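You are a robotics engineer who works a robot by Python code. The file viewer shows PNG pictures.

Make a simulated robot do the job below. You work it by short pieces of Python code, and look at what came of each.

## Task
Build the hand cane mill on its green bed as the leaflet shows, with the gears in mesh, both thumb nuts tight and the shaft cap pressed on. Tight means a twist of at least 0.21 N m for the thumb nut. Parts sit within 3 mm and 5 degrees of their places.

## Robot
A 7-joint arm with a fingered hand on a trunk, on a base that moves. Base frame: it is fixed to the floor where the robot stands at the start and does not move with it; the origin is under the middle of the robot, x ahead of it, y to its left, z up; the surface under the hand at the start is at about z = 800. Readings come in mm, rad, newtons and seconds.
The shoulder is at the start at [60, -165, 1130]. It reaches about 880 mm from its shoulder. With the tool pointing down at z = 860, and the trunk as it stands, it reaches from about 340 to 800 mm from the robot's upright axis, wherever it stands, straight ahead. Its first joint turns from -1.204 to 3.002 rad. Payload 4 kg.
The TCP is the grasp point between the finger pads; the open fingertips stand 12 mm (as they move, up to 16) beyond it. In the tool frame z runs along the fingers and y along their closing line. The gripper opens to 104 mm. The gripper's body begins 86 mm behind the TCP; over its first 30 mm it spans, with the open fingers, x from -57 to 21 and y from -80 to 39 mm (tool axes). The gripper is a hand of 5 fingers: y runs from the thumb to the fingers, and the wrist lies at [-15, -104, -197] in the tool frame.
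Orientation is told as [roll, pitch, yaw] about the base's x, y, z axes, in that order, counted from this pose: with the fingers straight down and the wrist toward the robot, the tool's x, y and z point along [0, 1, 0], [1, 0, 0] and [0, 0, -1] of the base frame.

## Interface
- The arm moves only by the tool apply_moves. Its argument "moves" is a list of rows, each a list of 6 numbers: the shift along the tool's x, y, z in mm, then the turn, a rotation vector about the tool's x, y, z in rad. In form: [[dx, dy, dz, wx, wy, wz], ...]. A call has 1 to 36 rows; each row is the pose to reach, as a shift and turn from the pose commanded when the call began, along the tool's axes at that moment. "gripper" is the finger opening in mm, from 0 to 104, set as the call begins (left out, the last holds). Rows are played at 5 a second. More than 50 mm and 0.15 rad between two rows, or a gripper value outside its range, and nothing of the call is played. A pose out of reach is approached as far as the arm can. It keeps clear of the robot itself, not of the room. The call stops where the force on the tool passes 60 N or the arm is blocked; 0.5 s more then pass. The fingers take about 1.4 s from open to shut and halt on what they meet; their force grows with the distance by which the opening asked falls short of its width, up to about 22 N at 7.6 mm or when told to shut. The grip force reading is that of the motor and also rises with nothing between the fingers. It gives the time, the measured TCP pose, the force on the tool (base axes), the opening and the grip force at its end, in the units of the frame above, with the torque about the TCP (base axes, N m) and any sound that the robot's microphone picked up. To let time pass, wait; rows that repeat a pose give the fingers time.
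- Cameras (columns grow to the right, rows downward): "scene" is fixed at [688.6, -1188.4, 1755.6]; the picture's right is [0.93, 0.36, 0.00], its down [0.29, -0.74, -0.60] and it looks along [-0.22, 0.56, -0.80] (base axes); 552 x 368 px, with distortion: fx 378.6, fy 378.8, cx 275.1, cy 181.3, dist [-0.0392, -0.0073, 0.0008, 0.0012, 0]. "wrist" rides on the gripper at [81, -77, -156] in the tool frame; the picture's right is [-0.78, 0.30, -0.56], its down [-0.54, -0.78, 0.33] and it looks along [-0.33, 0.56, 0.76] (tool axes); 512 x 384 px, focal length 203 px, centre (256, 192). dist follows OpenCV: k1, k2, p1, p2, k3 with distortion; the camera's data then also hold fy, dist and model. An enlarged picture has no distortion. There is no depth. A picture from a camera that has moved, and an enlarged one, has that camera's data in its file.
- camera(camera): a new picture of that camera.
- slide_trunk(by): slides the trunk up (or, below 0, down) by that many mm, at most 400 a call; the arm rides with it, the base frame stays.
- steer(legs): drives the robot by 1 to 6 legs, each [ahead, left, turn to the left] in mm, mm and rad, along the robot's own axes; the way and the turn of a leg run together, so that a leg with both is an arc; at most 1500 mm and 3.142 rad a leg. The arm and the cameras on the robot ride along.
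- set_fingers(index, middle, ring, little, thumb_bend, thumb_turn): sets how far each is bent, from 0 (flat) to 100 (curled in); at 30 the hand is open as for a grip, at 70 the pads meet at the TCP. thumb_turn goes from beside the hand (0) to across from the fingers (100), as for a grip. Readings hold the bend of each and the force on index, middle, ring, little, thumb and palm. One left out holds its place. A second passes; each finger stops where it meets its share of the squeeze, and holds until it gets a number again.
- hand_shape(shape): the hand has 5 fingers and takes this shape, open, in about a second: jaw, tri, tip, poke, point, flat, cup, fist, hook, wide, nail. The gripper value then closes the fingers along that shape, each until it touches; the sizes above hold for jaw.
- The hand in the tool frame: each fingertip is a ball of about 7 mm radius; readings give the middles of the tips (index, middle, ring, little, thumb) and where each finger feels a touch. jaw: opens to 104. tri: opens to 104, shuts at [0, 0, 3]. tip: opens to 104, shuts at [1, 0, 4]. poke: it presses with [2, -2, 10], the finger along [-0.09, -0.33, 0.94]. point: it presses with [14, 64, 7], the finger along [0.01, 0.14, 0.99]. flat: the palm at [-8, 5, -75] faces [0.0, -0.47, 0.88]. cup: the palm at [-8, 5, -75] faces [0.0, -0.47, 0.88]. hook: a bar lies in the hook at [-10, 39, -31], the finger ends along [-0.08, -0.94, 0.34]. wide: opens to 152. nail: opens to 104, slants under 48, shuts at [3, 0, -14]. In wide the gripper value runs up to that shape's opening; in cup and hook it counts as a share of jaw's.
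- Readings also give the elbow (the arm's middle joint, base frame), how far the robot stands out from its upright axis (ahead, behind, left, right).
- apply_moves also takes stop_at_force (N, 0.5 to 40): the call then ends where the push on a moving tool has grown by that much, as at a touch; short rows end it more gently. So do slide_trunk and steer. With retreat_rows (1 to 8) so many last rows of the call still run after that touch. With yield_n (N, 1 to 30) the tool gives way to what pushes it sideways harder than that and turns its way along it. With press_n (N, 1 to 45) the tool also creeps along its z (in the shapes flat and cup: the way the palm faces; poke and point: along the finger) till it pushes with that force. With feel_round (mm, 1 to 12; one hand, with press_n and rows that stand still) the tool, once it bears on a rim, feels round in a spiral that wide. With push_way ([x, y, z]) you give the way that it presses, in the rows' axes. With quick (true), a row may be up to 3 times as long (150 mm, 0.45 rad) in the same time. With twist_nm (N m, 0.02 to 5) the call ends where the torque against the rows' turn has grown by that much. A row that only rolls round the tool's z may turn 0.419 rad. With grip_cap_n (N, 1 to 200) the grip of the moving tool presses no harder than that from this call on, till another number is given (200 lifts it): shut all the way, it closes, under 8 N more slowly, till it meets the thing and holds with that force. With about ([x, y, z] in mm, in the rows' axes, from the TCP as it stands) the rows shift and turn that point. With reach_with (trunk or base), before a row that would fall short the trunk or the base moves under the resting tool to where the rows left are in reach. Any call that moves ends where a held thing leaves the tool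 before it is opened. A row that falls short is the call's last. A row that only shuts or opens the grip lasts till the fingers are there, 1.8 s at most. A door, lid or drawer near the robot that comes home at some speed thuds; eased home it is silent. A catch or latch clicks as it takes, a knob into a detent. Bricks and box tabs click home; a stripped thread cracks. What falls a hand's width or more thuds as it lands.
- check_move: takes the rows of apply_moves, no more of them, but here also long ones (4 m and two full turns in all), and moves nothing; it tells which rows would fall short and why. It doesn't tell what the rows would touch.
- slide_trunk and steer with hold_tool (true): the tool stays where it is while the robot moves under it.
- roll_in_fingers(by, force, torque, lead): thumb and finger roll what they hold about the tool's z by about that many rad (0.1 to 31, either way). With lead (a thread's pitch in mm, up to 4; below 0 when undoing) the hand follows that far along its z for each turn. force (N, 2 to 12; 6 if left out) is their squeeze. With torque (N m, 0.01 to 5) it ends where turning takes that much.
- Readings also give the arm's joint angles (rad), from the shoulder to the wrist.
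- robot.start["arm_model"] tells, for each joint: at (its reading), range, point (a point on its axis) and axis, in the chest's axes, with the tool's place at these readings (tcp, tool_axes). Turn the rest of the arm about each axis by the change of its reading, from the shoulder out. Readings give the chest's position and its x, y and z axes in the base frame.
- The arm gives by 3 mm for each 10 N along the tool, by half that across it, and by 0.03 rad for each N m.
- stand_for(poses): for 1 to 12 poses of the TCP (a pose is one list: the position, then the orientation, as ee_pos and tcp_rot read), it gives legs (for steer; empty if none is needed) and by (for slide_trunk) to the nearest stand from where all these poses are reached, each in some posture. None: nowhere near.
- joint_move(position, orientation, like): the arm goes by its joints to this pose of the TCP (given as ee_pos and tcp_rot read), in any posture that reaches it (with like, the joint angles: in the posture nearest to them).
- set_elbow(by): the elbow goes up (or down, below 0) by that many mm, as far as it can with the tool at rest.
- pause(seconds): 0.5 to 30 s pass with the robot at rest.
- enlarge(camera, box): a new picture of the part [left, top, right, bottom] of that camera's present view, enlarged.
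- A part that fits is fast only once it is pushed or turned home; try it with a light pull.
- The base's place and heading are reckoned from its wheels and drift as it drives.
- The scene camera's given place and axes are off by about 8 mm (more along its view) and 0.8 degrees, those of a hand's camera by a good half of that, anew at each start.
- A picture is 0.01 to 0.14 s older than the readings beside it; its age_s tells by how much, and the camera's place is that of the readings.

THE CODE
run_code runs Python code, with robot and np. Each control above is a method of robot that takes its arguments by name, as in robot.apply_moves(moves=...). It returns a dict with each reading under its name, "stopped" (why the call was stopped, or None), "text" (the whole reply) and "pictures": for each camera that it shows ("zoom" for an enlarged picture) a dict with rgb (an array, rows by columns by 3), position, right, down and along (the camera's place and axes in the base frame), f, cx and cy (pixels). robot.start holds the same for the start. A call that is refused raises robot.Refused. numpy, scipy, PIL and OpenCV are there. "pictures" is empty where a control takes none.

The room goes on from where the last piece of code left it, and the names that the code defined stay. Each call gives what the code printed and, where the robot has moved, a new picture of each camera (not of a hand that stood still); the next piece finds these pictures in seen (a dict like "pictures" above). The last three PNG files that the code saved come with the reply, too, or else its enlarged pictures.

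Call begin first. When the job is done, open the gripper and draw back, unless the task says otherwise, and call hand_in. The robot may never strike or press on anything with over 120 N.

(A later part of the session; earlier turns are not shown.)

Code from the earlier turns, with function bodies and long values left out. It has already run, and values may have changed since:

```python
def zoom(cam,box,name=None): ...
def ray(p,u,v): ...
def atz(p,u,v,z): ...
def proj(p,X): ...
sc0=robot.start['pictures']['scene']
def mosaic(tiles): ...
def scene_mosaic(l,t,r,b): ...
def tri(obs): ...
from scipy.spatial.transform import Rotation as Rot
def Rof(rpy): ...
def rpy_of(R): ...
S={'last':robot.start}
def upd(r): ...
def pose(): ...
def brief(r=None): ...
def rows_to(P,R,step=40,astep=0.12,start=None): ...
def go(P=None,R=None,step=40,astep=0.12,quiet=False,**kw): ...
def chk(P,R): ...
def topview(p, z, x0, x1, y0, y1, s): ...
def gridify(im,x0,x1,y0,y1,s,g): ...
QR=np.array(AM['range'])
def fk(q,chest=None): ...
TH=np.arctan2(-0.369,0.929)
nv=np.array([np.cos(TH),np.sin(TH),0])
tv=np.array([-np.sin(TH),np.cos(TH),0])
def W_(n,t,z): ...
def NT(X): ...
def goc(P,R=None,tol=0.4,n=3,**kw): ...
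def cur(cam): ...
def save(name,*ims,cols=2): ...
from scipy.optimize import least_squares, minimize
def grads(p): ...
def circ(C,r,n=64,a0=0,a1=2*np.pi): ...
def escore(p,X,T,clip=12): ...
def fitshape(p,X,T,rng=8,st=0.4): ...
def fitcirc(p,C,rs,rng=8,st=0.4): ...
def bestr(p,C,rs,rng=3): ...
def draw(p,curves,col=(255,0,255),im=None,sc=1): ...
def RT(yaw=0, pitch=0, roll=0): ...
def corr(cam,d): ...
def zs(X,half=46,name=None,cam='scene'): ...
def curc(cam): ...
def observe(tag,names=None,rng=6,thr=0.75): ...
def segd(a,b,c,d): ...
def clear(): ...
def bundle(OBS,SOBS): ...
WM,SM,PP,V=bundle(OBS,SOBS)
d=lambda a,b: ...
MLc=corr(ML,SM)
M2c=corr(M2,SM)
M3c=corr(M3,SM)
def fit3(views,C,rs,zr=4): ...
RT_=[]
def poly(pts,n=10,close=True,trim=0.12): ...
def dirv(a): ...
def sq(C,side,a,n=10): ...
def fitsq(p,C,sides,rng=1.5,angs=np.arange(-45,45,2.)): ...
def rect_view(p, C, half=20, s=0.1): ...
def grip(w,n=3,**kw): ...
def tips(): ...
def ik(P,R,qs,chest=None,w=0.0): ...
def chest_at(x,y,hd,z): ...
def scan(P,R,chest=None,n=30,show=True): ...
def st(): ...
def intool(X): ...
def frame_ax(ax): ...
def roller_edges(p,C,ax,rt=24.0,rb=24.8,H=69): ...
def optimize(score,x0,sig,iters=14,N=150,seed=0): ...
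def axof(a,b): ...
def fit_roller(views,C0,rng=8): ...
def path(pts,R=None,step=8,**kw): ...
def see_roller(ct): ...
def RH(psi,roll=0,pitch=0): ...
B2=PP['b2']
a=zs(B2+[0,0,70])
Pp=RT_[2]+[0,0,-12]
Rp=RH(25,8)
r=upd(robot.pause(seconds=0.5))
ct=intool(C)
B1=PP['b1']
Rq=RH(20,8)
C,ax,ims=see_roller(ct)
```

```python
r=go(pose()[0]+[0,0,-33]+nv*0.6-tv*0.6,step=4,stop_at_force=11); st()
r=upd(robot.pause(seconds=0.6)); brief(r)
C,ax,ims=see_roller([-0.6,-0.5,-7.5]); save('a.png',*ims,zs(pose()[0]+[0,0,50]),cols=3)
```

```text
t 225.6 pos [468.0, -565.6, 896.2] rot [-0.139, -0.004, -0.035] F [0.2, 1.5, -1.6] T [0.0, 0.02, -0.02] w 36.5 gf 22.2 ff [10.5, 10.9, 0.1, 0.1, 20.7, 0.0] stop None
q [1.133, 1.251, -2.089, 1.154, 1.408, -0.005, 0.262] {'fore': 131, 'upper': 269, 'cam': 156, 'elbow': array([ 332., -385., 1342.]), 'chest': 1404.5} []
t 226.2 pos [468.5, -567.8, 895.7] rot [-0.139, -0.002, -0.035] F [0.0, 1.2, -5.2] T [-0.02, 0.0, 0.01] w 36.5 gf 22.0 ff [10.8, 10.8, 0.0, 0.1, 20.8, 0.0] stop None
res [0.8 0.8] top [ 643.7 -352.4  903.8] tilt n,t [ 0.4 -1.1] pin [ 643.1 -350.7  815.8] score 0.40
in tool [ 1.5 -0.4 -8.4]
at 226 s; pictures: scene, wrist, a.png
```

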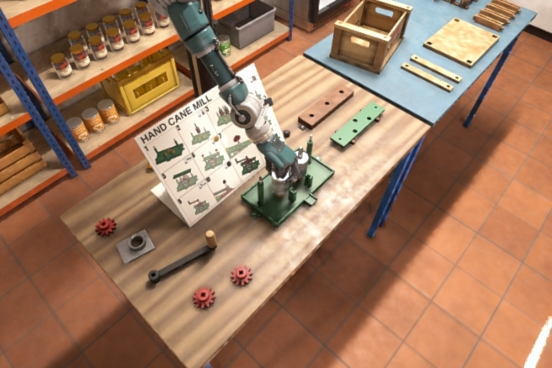

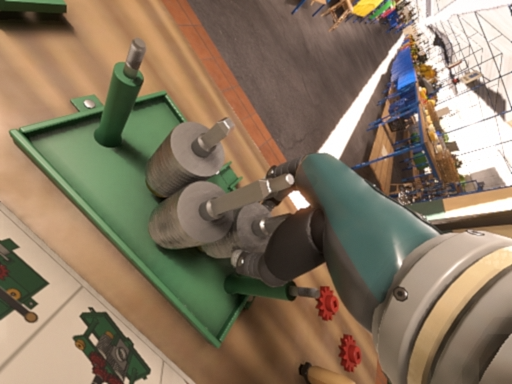

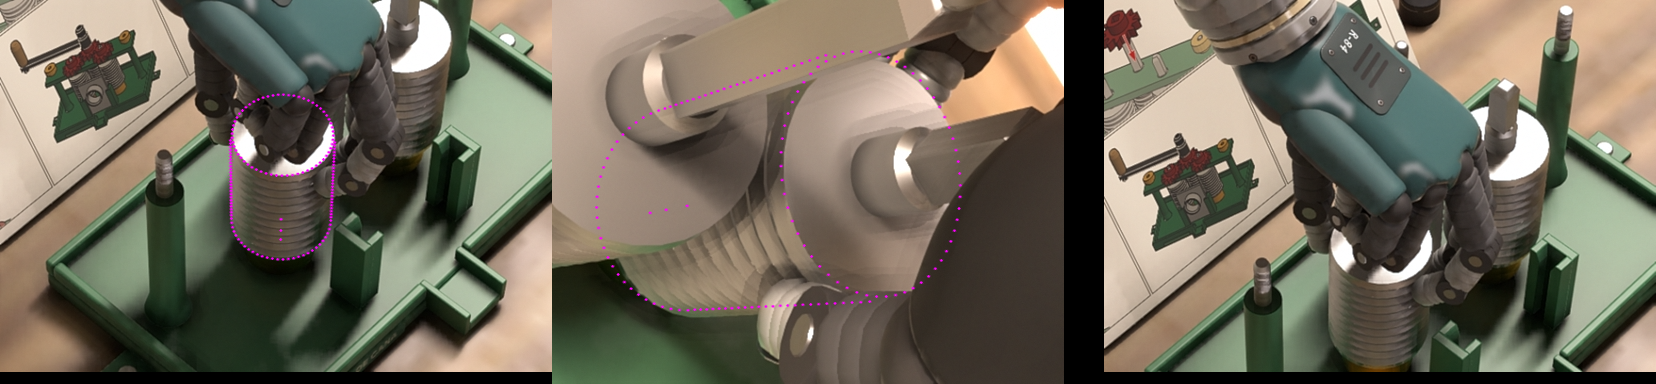

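```python
go(pose()[0]+[0,0,-1.5],step=1)
grip(66,4); go(pose()[0]+[0,0,70],step=12,stop_at_force=5); go(pose()[0]+[0,0,70])
go(W_(760,-360,1020),RH(10,-5,0)); st(); upd(robot.pause(seconds=0.5))
GD=W_(690,-310,850)
a=zs(GD,43,cam='wrist'); b=zs(W_(640,-310,930),70,cam='wrist')
go(W_(740,-180,1040),RH(0,0,0)); st(); upd(robot.pause(seconds=0.5))
c=zs(GD); d=zs(W_(630,-310,910))
save('a.png',a,b,c,d)
```

```text
t 226.7 pos [468.7, -567.7, 895.4] rot [-0.142, -0.002, -0.035] F [0.2, 0.6, -2.7] T [-0.05, 0.04, 0.0] w 36.6 gf 22.0 ff [10.6, 11.0, 0.0, 0.0, 21.5, 0.1] stop None
t 229.6 pos [469.7, -566.0, 895.6] rot [-0.141, -0.002, -0.035] F [-1.1, 0.3, -0.4] T [0.0, 0.02, 0.0] w 66.4 gf 0.0 ff [0.1, 0.0, 0.1, 0.0, 0.0, 0.0] stop None
t 233.4 pos [468.1, -567.7, 960.0] rot [-0.141, -0.002, -0.035] F [0.9, 0.4, 0.6] T [0.02, -0.02, 0.03] w 66.4 gf 0.2 ff [0.1, 0.0, 0.1, 0.1, 0.0, 0.0] stop None
t 235.0 pos [468.9, -562.8, 1029.5] rot [-0.141, -0.002, -0.035] F [-1.0, -0.3, -0.4] T [0.03, 0.01, 0.0] w 66.4 gf 0.1 ff [0.0, 0.1, 0.0, 0.1, 0.1, 0.0] stop None
t 236.2 pos [572.5, -616.2, 1019.8] rot [0.088, -0.002, -0.204] F [-0.6, 0.2, -0.1] T [0.0, 0.0, 0.04] w 66.4 gf 0.0 ff [0.1, 0.0, 0.1, 0.1, 0.1, 0.1] stop None
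q [1.175, 1.14, -1.639, 0.691, 2.238, -0.6, -0.545] {'fore': 233, 'upper': 259, 'cam': 307, 'elbow': array([ 367., -356., 1337.]), 'chest': 1401.8} []
t 238.3 pos [618.6, -439.9, 1041.8] rot [0.005, 0.002, -0.38] F [0.4, -0.4, 0.1] T [0.0, 0.02, 0.01] w 66.4 gf 0.0 ff [0.0, 0.1, 0.0, 0.0, 0.0, 0.0] stop None
q [1.518, 1.084, -2.03, 1.34, 1.026, -0.623, 1.063] {'fore': 269, 'upper': 314, 'cam': 298, 'elbow': array([ 387., -340., 1392.]), 'chest': 1409.7} []
at 239 s; pictures: scene, wrist, a.png
```

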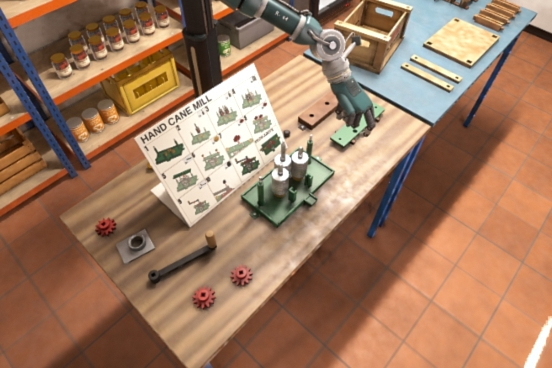

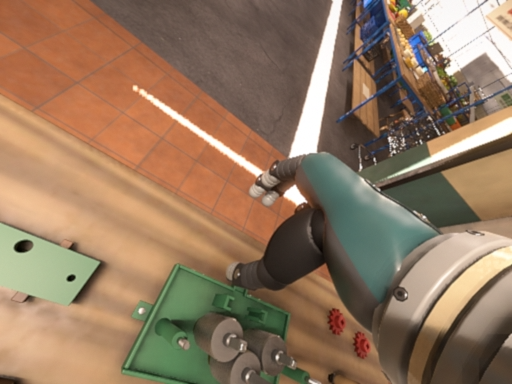

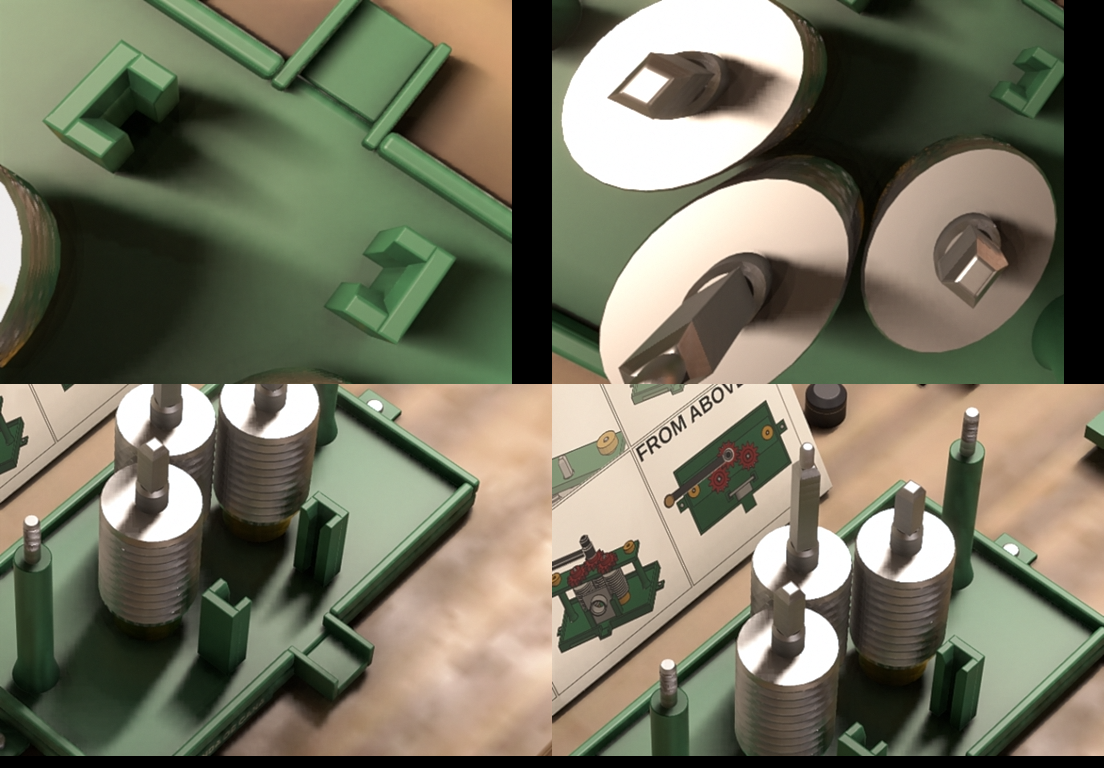

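```python
for nm,pa,pc in [('R back-out',(43,122),(318,107)),('R front-out',(124,40),(349,127)),('L back-out',(395,342),(199,213)),('L front-out',(455,255),(231,237))]:
    X,res=tri([(a,*pa),(c,*pc)]); print(nm,NT(X),res)
print('floor under L front-out',NT(atz(c,230,290,812)))
FP=atz(M2c,310,240,803); f=zs(FP)
save('a.png',rect_view(a,W_(690,-310,860),50,0.1),rect_view(f,atz(f,*proj(f,FP),804),60,0.12))
print(NT(FP))
```

```text
R back-out [ 678.9 -266.5  863.2] [0.4 0.4]
R front-out [ 698.9 -266.7  864.9] [0.4 0.4]
L back-out [ 679.5 -354.3  861.5] [0.4 0.4]
L front-out [ 699.7 -354.1  861.1] [0.3 0.3]
floor under L front-out [ 699.3 -351.2  812. ]
[ 472.8 -754.2  803. ]
at 239 s; pictures: a.png
```

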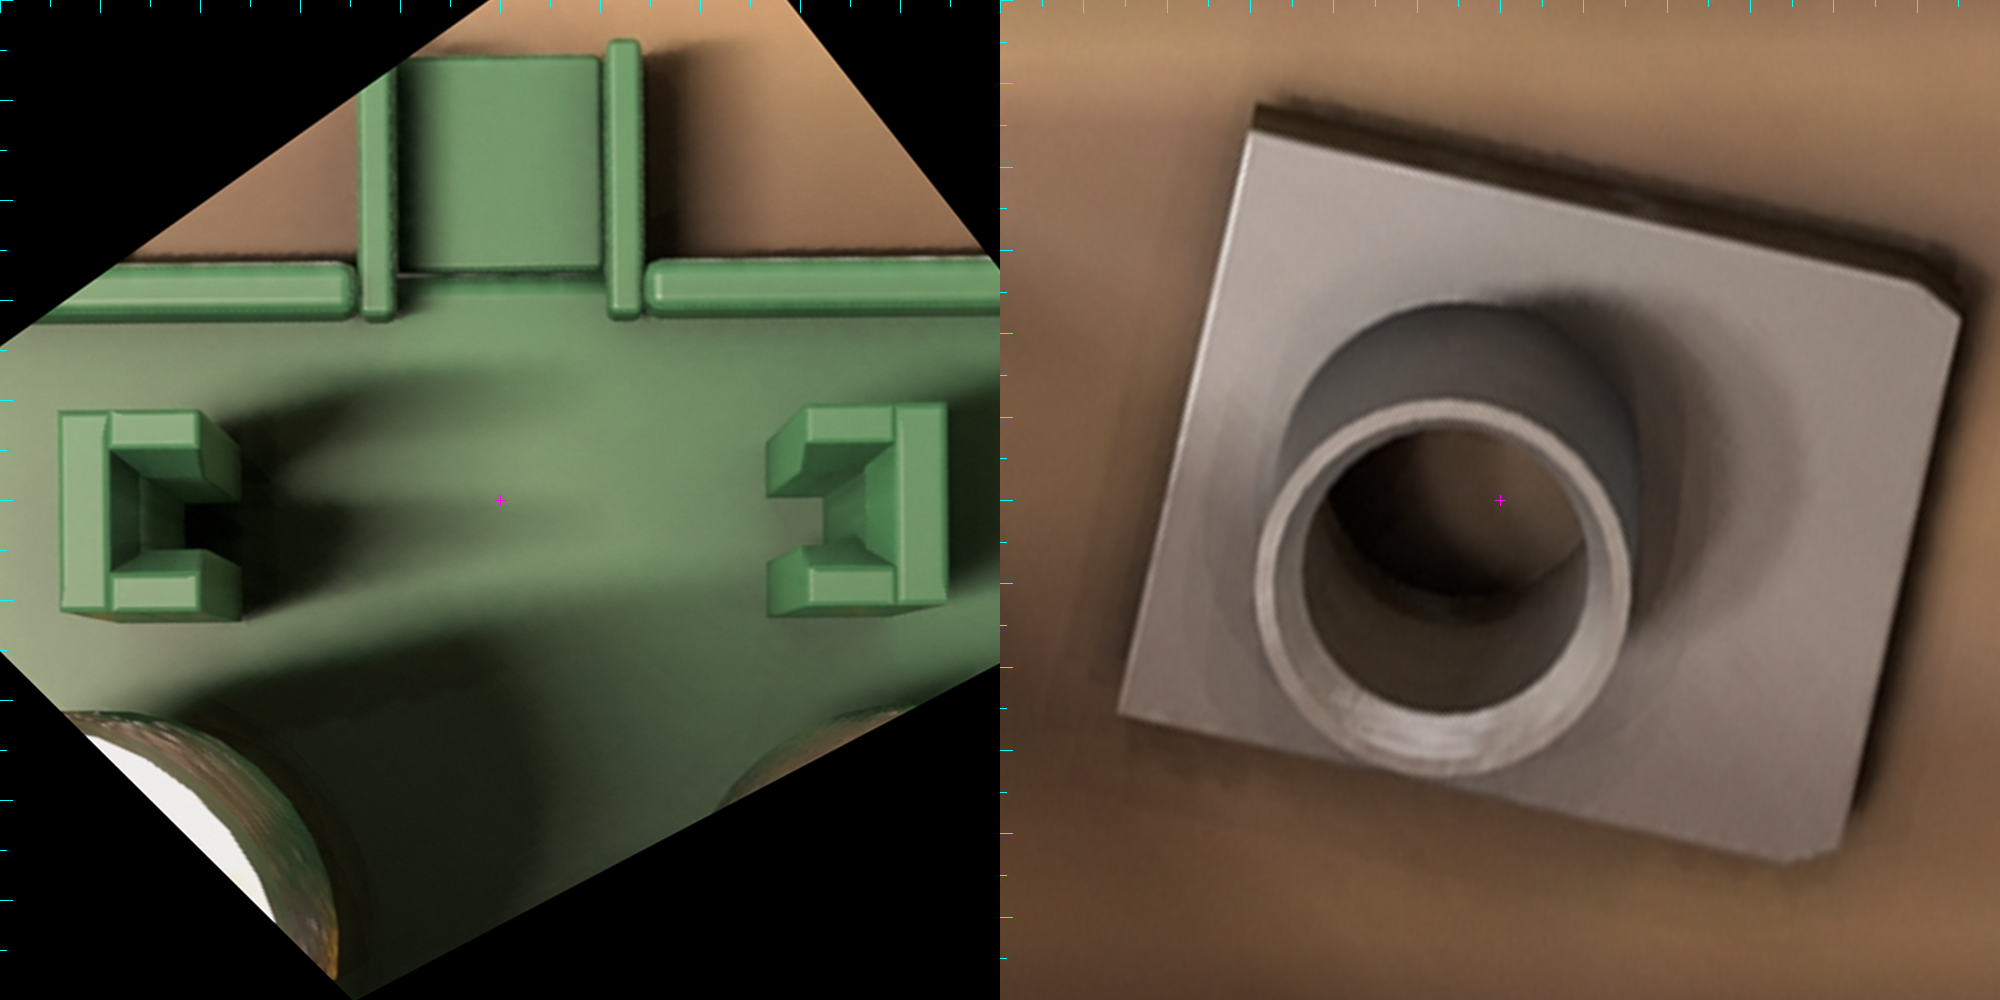

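```python
go(W_(640,-200,1200),RH(0,0),gripper=90); st()
print(chk(W_(250,-480,1200),RH(-30,0,0)))
go(W_(420,-380,1200),RH(-20,0,0)); st()
go(W_(230,-500,1170),RH(-30,-10,0)); st()
```

```text
t 240.9 pos [522.8, -419.0, 1202.3] rot [-0.001, -0.004, -0.375] F [0.4, -0.2, -0.2] T [0.01, 0.03, 0.0] w 91.0 gf 0.1 ff [0.0, 0.0, 0.0, 0.1, 0.0, 0.0] stop None
q [1.799, 1.459, -1.845, 1.88, 1.066, -1.087, 0.932] {'fore': 331, 'upper': 350, 'cam': 340, 'elbow': array([ 294., -422., 1416.]), 'chest': 1410.1} []
every row is in reach
fingertips at the last pose, as now bent (base frame): [[95.0, -578.0, 1195.0], [82.0, -588.0, 1195.0], [32.0, -553.0, 1254.0], [22.0, -559.0, 1261.0], [23.0, -501.0, 1196.0]]
t 243.7 pos [251.5, -512.3, 1199.6] rot [0.001, -0.004, -0.724] F [-0.3, 0.2, 1.2] T [0.01, -0.03, -0.01] w 91.0 gf 0.1 ff [0.0, 0.1, 0.1, 0.1, 0.1, 0.0] stop None
q [1.855, 2.337, -1.719, 2.313, 1.038, -1.253, 0.738] {'fore': 325, 'upper': 428, 'cam': 277, 'elbow': array([  17., -449., 1345.]), 'chest': 1409.6} []
t 246.4 pos [171.9, -526.6, 1188.7] rot [0.057, 0.001, -0.791] F [0.8, 0.0, 0.0] T [0.0, 0.01, 0.01] w 91.0 gf 0.1 ff [0.0, 0.1, 0.0, 0.0, 0.1, 0.1] stop None
q [0.888, 2.566, -1.588, 2.316, 1.065, -0.37, 1.075] {'fore': 335, 'upper': 430, 'cam': 280, 'elbow': array([  -7., -396., 1582.]), 'chest': 1410.1} ['out of reach, approached as far as the arm can: row 3 (row 3: joint 2 at its end (1 is at the shoulder); short by 35.0 mm and 0.035 rad)']
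at 246 s; pictures: scene, wrist
```

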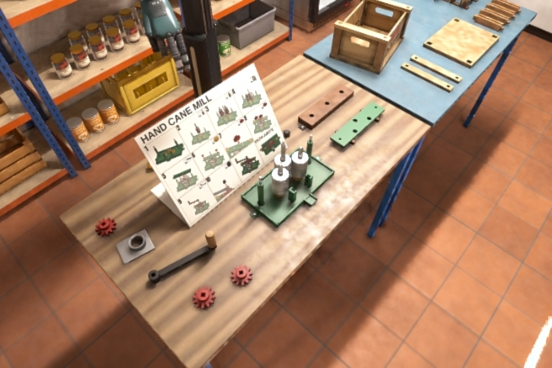

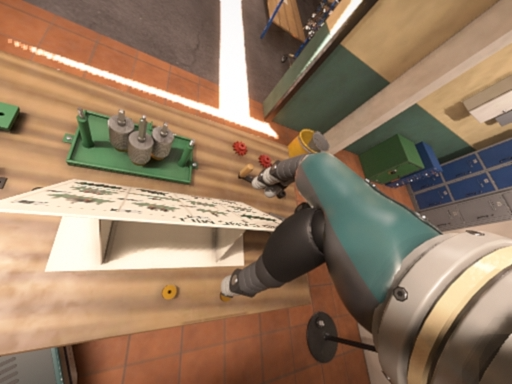

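```python
w3=curc('wrist')
for nm,(u,v,h) in dict(edge1=(0,353,800),edge2=(310,303,800),foot1=(46,271,802),foot2=(243,265,802),top1=(0,212,1078),nut=(170,292,814),baseA=(72,346,150),baseB=(76,383,150),stand=(321,337,20)).items(): print(nm,NT(atz(w3,u,v,h)))
print('leaf tr',NT(tri([(w3,0,205),(MLc,768,62)])[0]), 'tl',NT(tri([(w3,281,232),(MLc,62,503)])[0]))
Pl=W_(150,-560,1030); Rl=RH(-70,-10,0)
o=scan(Pl,Rl)
```

```text
edge1 [ 223.1 -175.5  800. ]
edge2 [ 227.6 -855.8  800. ]
foot1 [ 344.3 -198.4  802. ]
foot2 [ 347.9 -614.4  802. ]
top1 [ 379.2 -217.7 1078. ]
nut [ 292.5 -420.3  814. ]
baseA [ 108.4 -192.7  150. ]
baseB [ -13.2 -232.5  150. ]
stand [ -118.2 -1663.4    20. ]
leaf tr [ 390.7 -207.  1069.9] tl [ 381.2 -595.6 1039.5]
m 0.10 clr 299 [-0.13  0.08  2.04  1.97 -2.68  1.53  2.9 ] [  82. -193. 1077.]
m 0.47 clr 305 [-0.15  0.07  2.03  1.97  0.47 -1.53 -0.22] [  76. -192. 1077.]
m 0.00 clr 329 [-0.23  0.03  1.97  1.97 -2.62  1.48  3.  ] [  48. -191. 1082.]
m 0.35 clr 346 [-0.53 -0.05  1.74  1.97  0.67 -1.3   0.13] [ -45. -198. 1117.]
m 0.00 clr 346 [-0.53 -0.05  1.74  1.97 -2.47  1.29 -3.  ] [ -47. -198. 1118.]
m 0.14 clr 115 [ 0.51  0.57  2.42  1.97 -0.1  -1.69 -1.05] [ 302. -268. 1159.]
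m 0.15 clr 346 [-1.   -0.05  1.37  1.97 -2.34  0.96 -2.6 ] [-146. -240. 1222.]
m 0.00 clr 346 [-1.15 -0.    1.25  1.97 -2.33  0.83 -2.45] [-164. -262. 1266.]
m 0.38 clr 294 [ 1.58  1.25  2.19  1.97 -0.66 -1.32 -1.91] [ 323. -402. 1400.]
m 0.38 clr 294 [1.59 1.25 2.18 1.97 2.48 1.32 1.23] [ 323. -402. 1400.]
m 0.45 clr 300 [ 1.68  1.27  2.12  1.97 -0.67 -1.3  -1.94] [ 318. -406. 1410.]
m 0.40 clr 302 [1.72 1.27 2.09 1.97 2.46 1.29 1.19] [ 316. -408. 1413.]
m 0.43 clr 314 [1.97 1.3  1.91 1.97 2.43 1.24 1.13] [ 302. -416. 1432.]
m 0.00 clr 315 [-1.15  1.84 -1.25  1.97 -0.71 -1.23 -2.02] [ 301. -417. 1433.]
m 0.42 clr 332 [2.54 1.32 1.46 1.97 2.39 1.13 1.  ] [ 271. -430. 1465.]
m 0.28 clr 336 [ 2.69  1.32  1.35  1.97 -0.76 -1.11 -2.17] [ 263. -433. 1472.]
m 0.17 clr 338 [ 2.8   1.31  1.26  1.97 -0.77 -1.09 -2.19] [ 256. -435. 1478.]
m 0.37 clr 345 [ 0.09  1.9  -2.2   1.97  2.34  0.98  0.82] [ 217. -443. 1503.]
m 0.00 clr 346 [ 1.15  2.57 -2.42  1.97 -0.32 -0.39  2.69] [ -53. -410. 1510.]
m 0.00 clr 346 [ 1.15  2.57 -2.42  1.97 -0.32 -0.39  2.69] [ -53. -410. 1510.]
m 0.20 clr 346 [ 0.39  1.99 -2.37  1.97 -0.81 -0.87 -2.45] [ 176. -448. 1522.]
at 246 s; pictures: none, as the robot has not moved
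```

```python
Pl=W_(0,-750,1200); Rl=RH(-80,0,0)
print(chk(Pl,Rl)); o=scan(Pl,Rl)
```

```text
would fall short: row 1, 2, 3, 4, 5 (row 1: joint 2 at its end (1 is at the shoulder); short by 95.0 mm and 0.192 rad; another posture of the arm reaches the last pose; with reach_with the robot looks for a place from which the rows are in reach)
fingertips at the last pose, as now bent (base frame): [[-277.0, -750.0, 1194.0], [-293.0, -746.0, 1194.0], [-298.0, -685.0, 1253.0], [-309.0, -682.0, 1260.0], [-264.0, -645.0, 1195.0]]
m 0.01 clr 395 [ 2.4   2.56 -0.77  1.36  0.41 -1.61 -0.24] [   7. -389. 1215.]
m 0.00 clr 396 [ 2.4   2.56 -0.78  1.36  0.42 -1.61 -0.24] [   5. -388. 1215.]
m 0.00 clr 397 [ 2.4   2.57 -0.78  1.36 -2.72  1.61  2.91] [   4. -388. 1216.]
m 0.00 clr 333 [-0.54  0.77  2.57  1.36  0.08 -1.68 -0.49] [  80. -410. 1217.]
m 0.26 clr 408 [-0.8   0.53  2.31  1.36  0.5  -1.58 -0.18] [ -14. -383. 1220.]
m 0.00 clr 413 [-0.83  0.51  2.28  1.36 -2.59  1.56  3.  ] [ -25. -380. 1224.]
m 0.00 clr 413 [-0.83  0.51  2.28  1.36 -2.59  1.56  3.  ] [ -25. -380. 1224.]
m 0.10 clr 429 [-1.05  0.37  2.05  1.36  0.83 -1.4   0.06] [ -87. -363. 1264.]
m 0.13 clr 287 [ 2.84  2.07 -0.33  1.36 -0.36 -1.63 -0.84] [ 166. -436. 1265.]
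m 0.07 clr 430 [-1.08  0.36  2.02  1.36  0.87 -1.37  0.08] [ -94. -361. 1271.]
m 0.00 clr 365 [2.97 1.58 0.2  1.36 2.19 1.31 1.89] [ 222. -455. 1405.]
m 0.00 clr 367 [-0.54  1.57 -2.57  1.36 -0.97 -1.3  -1.25] [ 222. -455. 1408.]
m 0.00 clr 367 [-0.54  1.57 -2.57  1.36  2.18  1.3   1.89] [ 222. -455. 1408.]
m 0.58 clr 368 [2.38 1.57 0.79 1.36 2.17 1.3  1.89] [ 222. -455. 1408.]
m 0.69 clr 368 [2.11 1.57 1.07 1.36 2.17 1.3  1.89] [ 222. -455. 1409.]
m 0.71 clr 368 [ 2.09  1.57  1.09  1.36 -0.97 -1.3  -1.25] [ 222. -455. 1409.]
m 0.00 clr 368 [-1.15  1.57 -1.95  1.36 -0.97 -1.3  -1.25] [ 222. -455. 1409.]
m 0.71 clr 368 [ 1.86  1.57  1.31  1.36 -0.97 -1.3  -1.25] [ 222. -455. 1409.]
m 0.69 clr 368 [1.83 1.57 1.35 1.36 2.17 1.29 1.89] [ 222. -455. 1409.]
m 0.71 clr 368 [ 1.62  1.57  1.56  1.36 -0.97 -1.29 -1.26] [ 222. -455. 1409.]
m 0.71 clr 368 [ 1.58  1.57  1.6   1.36 -0.97 -1.29 -1.26] [ 222. -455. 1409.]
m 0.71 clr 369 [ 1.51  1.57  1.67  1.36 -0.97 -1.29 -1.26] [ 222. -455. 1409.]
m 0.69 clr 369 [1.51 1.57 1.67 1.36 2.17 1.29 1.89] [ 222. -455. 1409.]
m 0.11 clr 369 [0.73 1.58 2.45 1.36 2.17 1.29 1.88] [ 222. -455. 1410.]
m 0.04 clr 370 [ 0.66  1.58  2.53  1.36 -0.97 -1.29 -1.26] [ 222. -455. 1411.]
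at 246 s; pictures: scene, wrist
```

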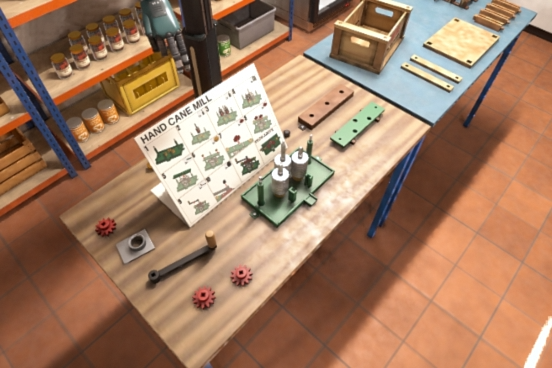

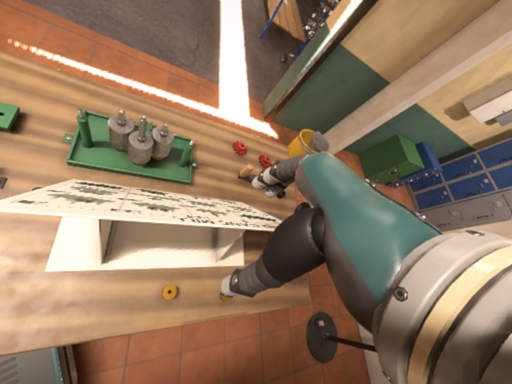

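```python
DR={'R':np.eye(3),'t':np.zeros(3)}   # odometry -> world
def conv(r):
    o=dict(r); Rd,td=DR['R'],DR['t']
    o['ee_pos']=[round(float(x),1) for x in Rd@r['ee_pos']+td]; o['tcp_rot']=[round(float(x),4) for x in rpy_of(Rd@Rof(r['tcp_rot']))]
    for k in('elbow','chest position'): o[k]=[round(float(x),1) for x in Rd@r[k]+td]
    o['chest axes']=[list(Rd@a) for a in r['chest axes']]
    return o
def upd(r):
    if 'ee_pos' in r: S['raw']=r; S['last']=conv(r); return S['last']
    return r
S['raw']=S['last']
def camw(c):
    o=dict(c); o['position']=DR['R']@c['position']+DR['t']
    for k in('right','down','along'): o[k]=DR['R']@c[k]
    return o
def curc(cam): return corr(camw(cur(cam)),WM) if cam=='wrist' else corr(sc0,SM)
def zs(X,half=46,name=None,cam='scene'):
    p=curc(cam); u,v=proj(p,X); H,W=p['rgb'].shape[:2]
    hw=half; hh=half*H/W
    l=int(round(np.clip(u-hw,0,W-2*hw))); t=int(round(np.clip(v-hh,0,H-2*hh-1)))
    z=zoom(cam,[l,t,l+int(2*hw),t+int(round(2*hh))],name)
    if cam=='wrist': z=camw(z)
    raw={a:z[a] for a in('position','right','down','along','f','cx','cy')}
    z=corr(z,WM if cam=='wrist' else SM); z['raw']=raw; z['tcp']=pose(); return z
def jmove(P,R,like=None):
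    Po=DR['R'].T@(np.asarray(P)-DR['t']); Ro=DR['R'].T@R
    kw={} if like is None else dict(like=[float(x) for x in like])
    r=upd(robot.joint_move(position=list(map(float,Po)),orientation=list(map(float,rpy_of(Ro))),**kw)); brief(r); st(); return r
def base():
    x,y,h=S['raw']['robot x, y, heading']; p=DR['R']@[x,y,0]+DR['t']; h+=np.arctan2(DR['R'][1,0],DR['R'][0,0])
    return p,h
def drive(n,t,hd,**kw):
    # straight shift, then a turn on the spot (heading in degrees, table frame)
    p,h=base(); d=W_(n,t,0)-p; a=np.array([np.cos(h),np.sin(h),0]); l=np.array([-np.sin(h),np.cos(h),0]); dh=TH+np.radians(hd)-h
    legs=[]
    if np.linalg.norm(d)>3: legs.append([float(d@a),float(d@l),0.])
    if abs(dh)>0.01: legs.append([0.,0.,float(dh)])
    r=upd(robot.steer(legs=legs,**kw)); brief(r); p,h=base(); print('base',NT(p),np.degrees(h-TH),r['stands out']); return r
LEAF=dict(tl=W_(385,-615,1072),tr=W_(385,-198,1072))
jmove(W_(520,-230,1230),RH(0,0),like=[1.2,1.5,-1.2,2.2,1.0,-1.4,1.0])
drive(-240,-60,21.7)
```

```text
t 249.0 pos [398.5, -406.6, 1230.6] rot [0.001, 0.0, -0.373] F [0.0, -0.2, 0.7] T [0.0, 0.0, 0.0] w 91.0 gf 0.0 ff [0.0, 0.0, 0.0, 0.0, 0.0, 0.0] stop None
q [1.15, 1.833, -1.162, 2.267, 1.127, -1.093, 0.974] {'fore': 357, 'upper': 426, 'cam': 324, 'elbow': array([ 182., -463., 1447.]), 'chest': 1412.2} []
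t 251.4 pos [158.4, -376.6, 1229.2] rot [0.0, 0.001, -0.38] F [0.8, 0.2, 0.6] T [0.01, 0.0, -0.01] w 91.0 gf 0.1 ff [0.1, 0.0, 0.0, 0.1, 0.1, 0.1] stop None
base [-227.9  -56.5    0. ] 20.97549050826243 [467.0, 240.0, 240.0, 572.0]
at 251 s; pictures: scene, wrist
```

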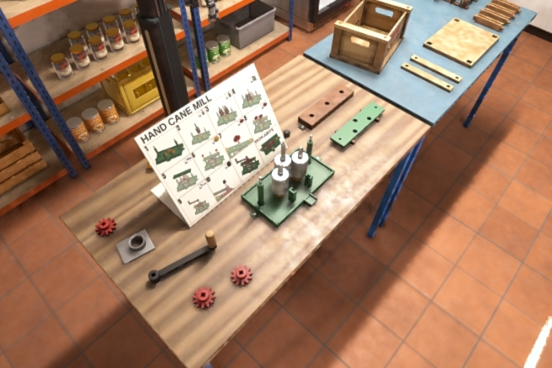

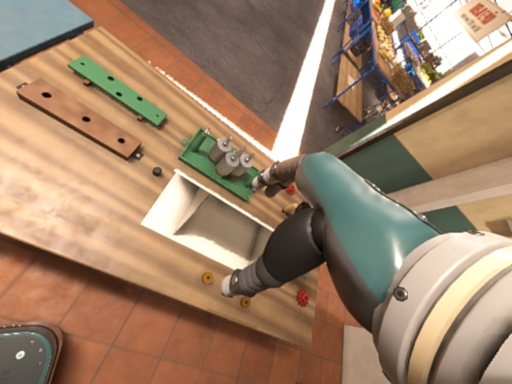

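```python
print(chk(W_(90,-520,1000),RH(-5,0)))
go(W_(130,-480,1150),RH(-5,0)); st()
go(W_(90,-520,900),RH(-5,0),stop_at_force=8); st()
```

```text
every row is in reach
fingertips at the last pose, as now bent (base frame): [[-57.0, -531.0, 997.0], [-65.0, -546.0, 997.0], [-125.0, -535.0, 1056.0], [-131.0, -544.0, 1063.0], [-155.0, -492.0, 997.0]]
t 253.8 pos [-55.0, -494.0, 1151.5] rot [0.001, 0.003, -0.465] F [0.7, 0.6, -0.8] T [0.01, -0.01, 0.0] w 91.0 gf 0.0 ff [0.1, 0.0, 0.0, 0.0, 0.0, 0.0] stop None
q [1.044, 2.463, -1.709, 2.222, 1.3, -0.33, 0.45] {'fore': 453, 'upper': 607, 'cam': 400, 'elbow': array([-234., -483., 1539.]), 'chest': 1412.1} []
t 265.3 pos [-107.7, -514.4, 899.0] rot [0.001, -0.003, -0.465] F [0.0, -0.8, -0.9] T [0.01, 0.0, -0.02] w 91.0 gf 0.0 ff [0.0, 0.0, 0.0, 0.0, 0.0, 0.1] stop None
q [1.941, 2.485, -2.555, 1.689, 1.129, -0.257, -0.052] {'fore': 401, 'upper': 608, 'cam': 366, 'elbow': array([-260., -478., 1302.]), 'chest': 1412.3} []
at 265 s; pictures: scene, wrist
```

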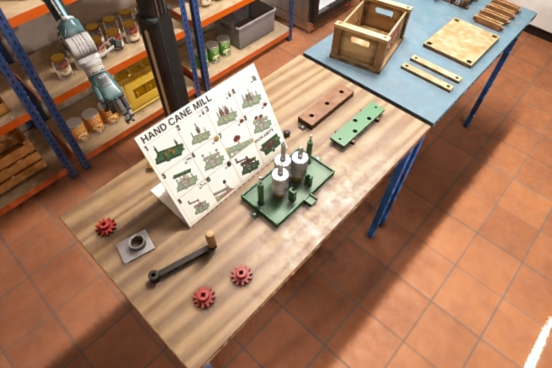

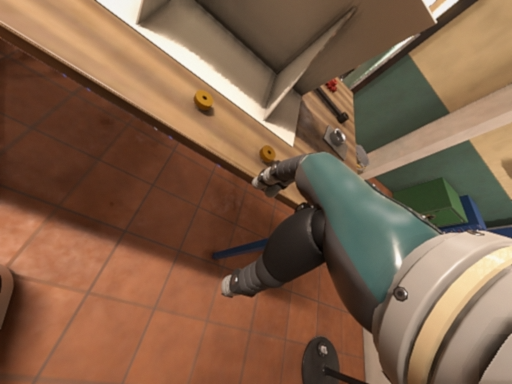

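```python
w4=curc('wrist'); print('leg',NT(atz(w4,213,256,0)))
n1=atz(w4,204,100,812); n2=atz(w4,268,154,812); print(NT(n1),NT(n2))
save('a.png',zs(n1,43,cam='wrist'),zs(n2,43,cam='wrist'))
def chestT(n,t,hd,z): p=W_(n,t,z); return p,Rot.from_euler('z',TH+np.radians(hd)).as_matrix()
def best(P,R,ch,n=14):
    o=scan(P,R,ch,n,False); o=[x for x in o if x[1]>95]
    if not o: return None
    o.sort(key=lambda x:-x[0]); m,c,q,e=o[0]; return f'm {m:.2f} clr {c:.0f} '+np.array2string(q,precision=2)+str(e.round())
for phi in(35,25):
  for (n,t,hd,z) in[(100,-450,70,1300),(100,-500,45,1300),(110,-550,60,1260),(100,-450,30,1280)]:
    print(phi,(n,t,hd,z))
    for zz in(875,925): print('   ',best(W_(702,-310,zz),RH(90,-phi),chestT(n,t,hd,z)))
```

```text
leg [ 257.2 -819.2    0. ]
[ 293.8 -420.3  812. ] [ 275.2 -559.5  812. ]
35 (100, -450, 70, 1300)
    m 0.76 clr 197 [ 0.49  1.36 -1.29  0.83 -0.21  1.24  1.8 ][ 596. -517. 1225.]
    m 0.79 clr 215 [ 0.52  1.49 -1.27  0.99 -0.23  1.22  1.87][ 598. -538. 1265.]
35 (100, -500, 45, 1300)
    m 0.40 clr 156 [ 1.03  0.67 -1.37  0.44 -0.75  1.39  2.02][ 565. -540. 1163.]
    m 0.67 clr 185 [ 1.19  0.82 -1.65  0.7  -0.55  1.29  2.1 ][ 583. -576. 1209.]
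35 (110, -550, 60, 1260)
    m 0.76 clr 142 [ 0.82  1.07 -1.1   0.85 -0.77  1.25  2.21][ 599. -605. 1147.]
    m 0.64 clr 146 [ 0.76  1.13 -0.87  0.98 -0.91  1.3   2.36][ 599. -626. 1154.]
35 (100, -450, 30, 1280)
    None
    m 0.52 clr 162 [ 1.29  0.53 -1.75  0.55 -0.55  1.41  2.07][ 561. -550. 1193.]
25 (100, -450, 70, 1300)
    m 1.03 clr 214 [ 0.47  1.49 -1.31  1.08 -0.19  0.98  1.71][ 597. -540. 1262.]
    m 0.96 clr 228 [ 0.46  1.61 -1.25  1.2  -0.23  0.98  1.79][ 594. -557. 1298.]
25 (100, -500, 45, 1300)
    m 0.80 clr 167 [ 1.02  0.85 -1.39  0.83 -0.83  1.11  2.09][ 572. -599. 1179.]
    m 0.85 clr 192 [ 1.2   0.94 -1.6   0.98 -0.72  1.07  2.16][ 584. -617. 1222.]
25 (110, -550, 60, 1260)
    m 0.77 clr 153 [ 0.83  1.18 -1.17  1.09 -0.82  1.02  2.23][ 602. -636. 1170.]
    m 0.76 clr 179 [ 1.35  1.27 -1.81  1.19 -0.59  0.96  2.21][ 613. -638. 1231.]
25 (100, -450, 30, 1280)
    m 0.70 clr 152 [ 1.21  0.61 -1.67  0.74 -0.71  1.17  2.03][ 556. -578. 1178.]
    m 0.84 clr 173 [ 1.32  0.68 -1.73  0.89 -0.69  1.16  2.12][ 563. -599. 1211.]
at 265 s; pictures: a.png
```

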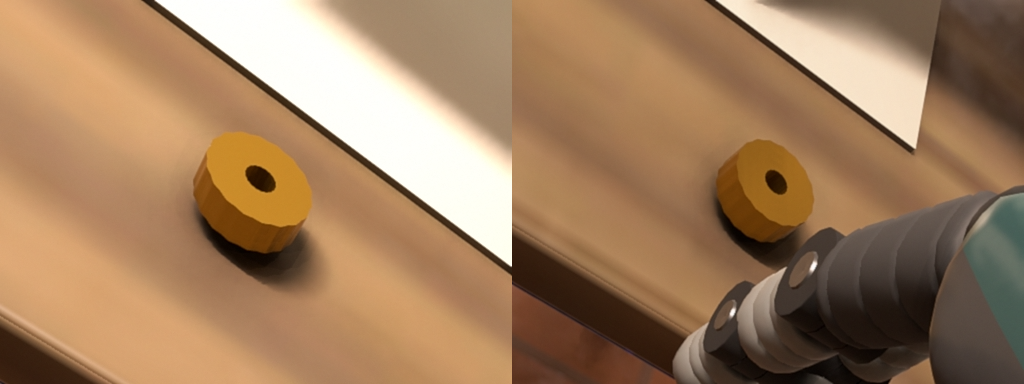

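```python
for (n,t,hd,z) in[(100,-500,45,1300),(100,-480,55,1300),(100,-450,45,1320)]:
    print((n,t,hd,z))
    for P,R in[(W_(473,-754,818),RH(15)),(W_(365,-690,818),RH(118)),(W_(365,-690,816),RH(90,60)),(W_(450,-700,1000),RH(90,20)),(W_(702,-310,925),RH(90,-30)),(W_(702,-310,875),RH(90,-30))]:
        print('   ',best(P,R,chestT(n,t,hd,z)))
go(W_(130,-480,1150),RH(-5,0)); st()
jmove(W_(290,-290,1230),RH(0,0),like=[1.15,1.83,-1.16,2.27,1.13,-1.09,0.97])
```

```text
(100, -500, 45, 1300)
    m 0.19 clr 116 [ 0.13 -0.22  1.93  2.03  0.59 -1.65 -1.31][ 244. -508.  966.]
    m 0.33 clr 174 [ 0.68  1.74 -2.24  2.    0.28  0.36 -0.1 ][ 468. -836. 1327.]
    m 0.06 clr 142 [ 0.07  1.05 -2.29  1.82  1.79  1.94 -1.84][ 458. -776. 1119.]
    m 0.17 clr 198 [-0.68  0.01  1.49  2.34  1.55 -1.82 -1.57][ 123. -741. 1036.]
    m 0.82 clr 192 [ 1.22  0.89 -1.69  0.85 -0.59  1.17  2.11][ 586. -596. 1221.]
    m 0.64 clr 182 [ 1.2   0.77 -1.88  0.67 -0.37  1.16  1.94][ 581. -562. 1202.]
(100, -480, 55, 1300)
    m 0.38 clr 166 [2.59 1.57 1.62 1.93 2.16 1.26 0.03][ 538. -727. 1283.]
    m 0.29 clr 162 [ 2.68  1.49  1.65  1.91  1.01  0.71 -0.74][ 547. -715. 1307.]
    m 0.14 clr 207 [ 1.93  2.26  2.43  1.7   1.31  1.45 -1.73][ 354. -838. 1206.]
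    m 0.29 clr 224 [ 0.25  2.26 -2.24  2.22  1.06  0.98 -0.68][ 451. -730. 1498.]
    m 0.79 clr 182 [ 0.79  1.16 -1.08  1.   -0.82  1.21  2.18][ 581. -604. 1202.]
    m 0.77 clr 162 [ 0.69  1.04 -0.97  0.85 -0.89  1.23  2.1 ][ 573. -583. 1167.]
(100, -450, 45, 1320)
    m 0.25 clr 125 [-0.09 -0.15  1.81  1.86  0.74 -1.52 -1.23][ 207. -525.  983.]
    m 0.26 clr 158 [-0.85  0.1   0.96  1.84  1.27 -1.75 -2.16][ 119. -732. 1090.]
    m 0.26 clr 170 [-0.44  1.11 -1.69  1.63 -1.54 -1.75  1.42][ 412. -783. 1169.]
    m 0.29 clr 224 [ 0.38  2.27 -2.07  2.18  0.87  0.76 -0.51][ 386. -773. 1509.]
    m 0.81 clr 202 [ 1.09  0.97 -1.53  0.88 -0.66  1.2   2.06][ 577. -581. 1226.]
    m 0.66 clr 184 [ 1.01  0.86 -1.52  0.69 -0.62  1.22  1.94][ 571. -552. 1196.]
t 267.1 pos [-58.1, -493.3, 1150.4] rot [0.001, -0.003, -0.465] F [0.5, -0.2, -0.7] T [-0.02, 0.02, -0.04] w 91.0 gf 0.1 ff [0.1, 0.0, 0.1, 0.0, 0.0, 0.0] stop None
q [1.241, 2.487, -1.756, 2.222, 1.312, -0.476, 0.349] {'fore': 455, 'upper': 608, 'cam': 402, 'elbow': array([-263., -487., 1493.]), 'chest': 1412.6} []
t 269.8 pos [162.6, -376.4, 1230.0] rot [-0.003, 0.003, -0.381] F [-0.6, 0.6, -0.2] T [0.01, 0.0, 0.02] w 91.0 gf 0.1 ff [0.0, 0.0, 0.0, 0.0, 0.0, 0.0] stop None
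q [1.218, 1.812, -1.222, 2.255, 1.121, -1.115, 0.963] {'fore': 407, 'upper': 570, 'cam': 358, 'elbow': array([ -48., -520., 1442.]), 'chest': 1416.1} []
at 270 s; pictures: scene, wrist
```

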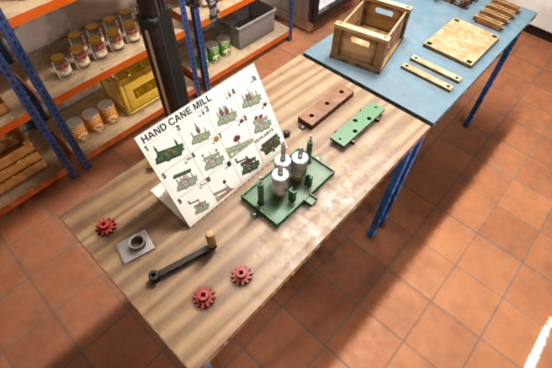

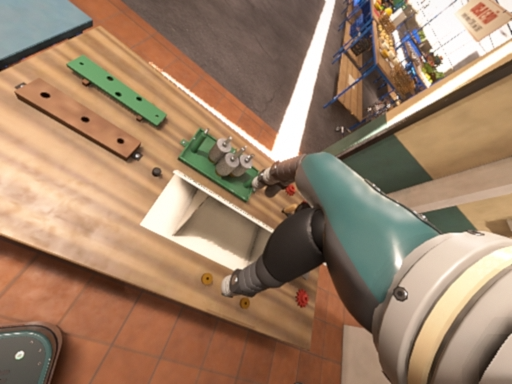

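```python
def nat(P,R,ch=None,qn=(1.0,1.0,-1.3,1.6,0.5,-0.7,1.2),ez=None,show=True):
    # posture near qn with good joint margins and leaflet clearance
    qn=np.array(qn,float); mid=QR.mean(1); half=(QR[:,1]-QR[:,0])/2
    def f(q):
        p,Rq,pts=fk(q,ch); c=min(segd(pts[3],pts[5],LEAF['tl'],LEAF['tr']),segd(pts[1],pts[3],LEAF['tl'],LEAF['tr']))
        return np.r_[(p-P)/5,20*Rot.from_matrix(R.T@Rq).as_rotvec(),0.03*(q-qn),0.25*((q-mid)/half)**5,0.003*max(0,190-c)]
    s=least_squares(f,np.clip(qn,QR[:,0]+1e-3,QR[:,1]-1e-3),bounds=(QR[:,0],QR[:,1]),max_nfev=150); q=s.x
    p,Rq,pts=fk(q,ch); c=min(segd(pts[3],pts[5],LEAF['tl'],LEAF['tr']),segd(pts[4],pts[5],LEAF['tl'],LEAF['tr']),segd(pts[1],pts[3],LEAF['tl'],LEAF['tr']))
    if show: print(f'   err {np.linalg.norm(p-P):.1f} m {np.minimum(q-QR[:,0],QR[:,1]-q).min():.2f} clr {c:.0f}',np.array2string(q,precision=2),NT(pts[3]).round())
    return q
for b in[(-200,-720,20,1330),(-220,-680,0,1330),(-200,-780,35,1330)]:
    print(b); q=(1.0,1.0,-1.3,1.6,0.5,-0.7,1.2)
    for P,R in[(W_(473,-754,950),RH(15)),(W_(473,-754,818),RH(15)),(W_(420,-720,850),RH(65)),(W_(365,-690,818),RH(118)),(W_(365,-690,850),RH(90,30)),(W_(365,-690,816),RH(90,60)),(W_(365,-720,1000),RH(90,30)),(W_(450,-720,1150),RH(90,0))]:
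        q=nat(P,R,chestT(*b),q)
```

```text
(-200, -720, 20, 1330)
   err 0.0 m 0.98 clr 196 [ 0.98  0.93 -1.27  1.53  0.75 -0.9   0.88] [  173. -1034.  1216.]
   err 0.0 m 1.15 clr 189 [ 0.77  0.75 -1.22  1.21  0.58 -0.67  0.88] [ 161. -992. 1148.]
   err 0.0 m 1.17 clr 208 [ 0.66  0.77 -0.94  1.26  1.4  -0.75 -0.63] [  144. -1006.  1138.]
   err 0.0 m 0.76 clr 175 [ 0.78  0.56 -0.99  0.91  1.68 -1.25 -1.68] [ 171. -932. 1127.]
   err 0.0 m 0.87 clr 213 [ 0.24  0.7  -0.59  1.64  0.89 -0.67 -1.  ] [   58. -1022.  1076.]
   err 0.0 m 0.87 clr 294 [-0.05  0.47 -0.41  1.55  0.43 -0.16 -1.24] [ -34. -989. 1024.]
   err 0.0 m 0.55 clr 258 [ 0.28  0.88 -0.4   1.97  1.   -0.98 -0.85] [   74. -1064.  1122.]
   err 0.0 m 0.62 clr 355 [ 1.3   0.86 -1.05  1.27  1.8  -1.39 -0.88] [  209. -1005.  1278.]
(-220, -680, 0, 1330)
   err 0.0 m 0.88 clr 196 [ 1.09  0.48 -1.29  1.19  0.84 -0.88  0.55] [ 118. -980. 1193.]
   err 0.0 m 0.70 clr 189 [ 0.92  0.29 -1.26  0.79  0.8  -0.6   0.4 ] [ 107. -921. 1136.]
   err 0.0 m 0.71 clr 208 [ 0.88  0.31 -0.99  0.84  1.41 -0.91 -0.96] [  99. -929. 1129.]
   err 1.6 m 0.10 clr 168 [ 1.05 -0.04 -1.1   0.13  1.64 -1.35 -2.09] [ 137. -809. 1169.]
   err 0.0 m 0.82 clr 213 [ 0.53  0.42 -0.82  1.37  1.05 -0.77 -1.31] [  12. -968. 1066.]
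   err 0.0 m 0.86 clr 294 [ 0.38  0.46 -0.96  1.33  0.81 -0.09 -1.44] [ -34. -977. 1046.]
   err 0.0 m 0.81 clr 258 [ 0.79  0.67 -0.93  1.7   1.17 -0.92 -1.01] [   44. -1039.  1145.]
   err 0.0 m 0.55 clr 353 [ 1.47  0.33 -1.22  0.78  1.87 -1.45 -1.15] [ 166. -933. 1305.]
(-200, -780, 35, 1330)
   err 0.0 m 0.87 clr 196 [ 0.89  1.16 -1.24  1.64  0.7  -0.91  1.1 ] [  216. -1057.  1242.]
   err 0.0 m 1.18 clr 189 [ 0.67  0.96 -1.19  1.33  0.49 -0.69  1.17] [  206. -1018.  1171.]
   err 0.0 m 1.13 clr 208 [ 0.57  1.01 -0.98  1.38  1.4  -0.57 -0.39] [  194. -1042.  1174.]
   err 0.0 m 0.85 clr 175 [ 0.6   0.75 -0.81  1.07  1.68 -1.16 -1.56] [ 196. -969. 1125.]
   err 0.0 m 0.79 clr 213 [ 0.02  0.75 -0.36  1.72  0.72 -0.65 -0.78] [   92. -1050.  1079.]
   err 0.0 m 0.77 clr 294 [-0.2   0.36 -0.14  1.61  0.15 -0.2  -1.03] [  -27. -1001.  1015.]
   err 0.0 m 0.46 clr 258 [-0.02  0.91 -0.07  2.06  0.89 -0.98 -0.7 ] [  107. -1089.  1122.]
   err 0.0 m 0.63 clr 355 [ 1.07  1.1  -0.79  1.42  1.74 -1.38 -0.75] [  236. -1033.  1264.]
at 270 s; pictures: none, as the robot has not moved
```

```python
drive(-200,-740,25)
upd(robot.hand_shape(shape='tip'))
go(W_(480,-780,1130),RH(25,0)); st()
r=upd(robot.slide_trunk(by=-85)); brief(r); st()
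```

```text
t 275.5 pos [-33.0, -980.0, 1230.4] rot [-0.001, 0.004, -0.312] F [1.2, -0.9, -0.3] T [0.01, 0.0, -0.02] w 91.0 gf 0.2 ff [0.0, 0.0, 0.1, 0.1, 0.0, 0.0] stop None
base [-197.3 -728.5    0. ] 25.21537819223052 [470.0, 240.0, 240.0, 573.0]
t 278.9 pos [159.0, -900.9, 1129.8] rot [0.001, 0.003, 0.063] F [0.2, 0.1, 0.9] T [0.02, 0.0, 0.01] w 103.9 gf 0.0 ff [0.1, 0.0, 0.0, 0.0, 0.0, 0.1] stop None
q [1.161, 1.189, -1.292, 1.658, 1.068, -0.918, 0.588] {'fore': 338, 'upper': 573, 'cam': 247, 'elbow': array([  174., -1071.,  1365.]), 'chest': 1414.7} []
t 280.5 pos [157.8, -901.2, 1047.3] rot [0.001, 0.003, 0.063] F [0.1, 0.8, 0.6] T [0.01, -0.05, 0.02] w 103.9 gf 0.1 ff [0.0, 0.1, 0.0, 0.0, 0.0, 0.1] stop None
q [1.154, 1.187, -1.288, 1.656, 1.066, -0.915, 0.588] {'fore': 281, 'upper': 533, 'cam': 181, 'elbow': array([  173., -1072.,  1279.]), 'chest': 1333.0} []
at 280 s; pictures: scene, wrist
```

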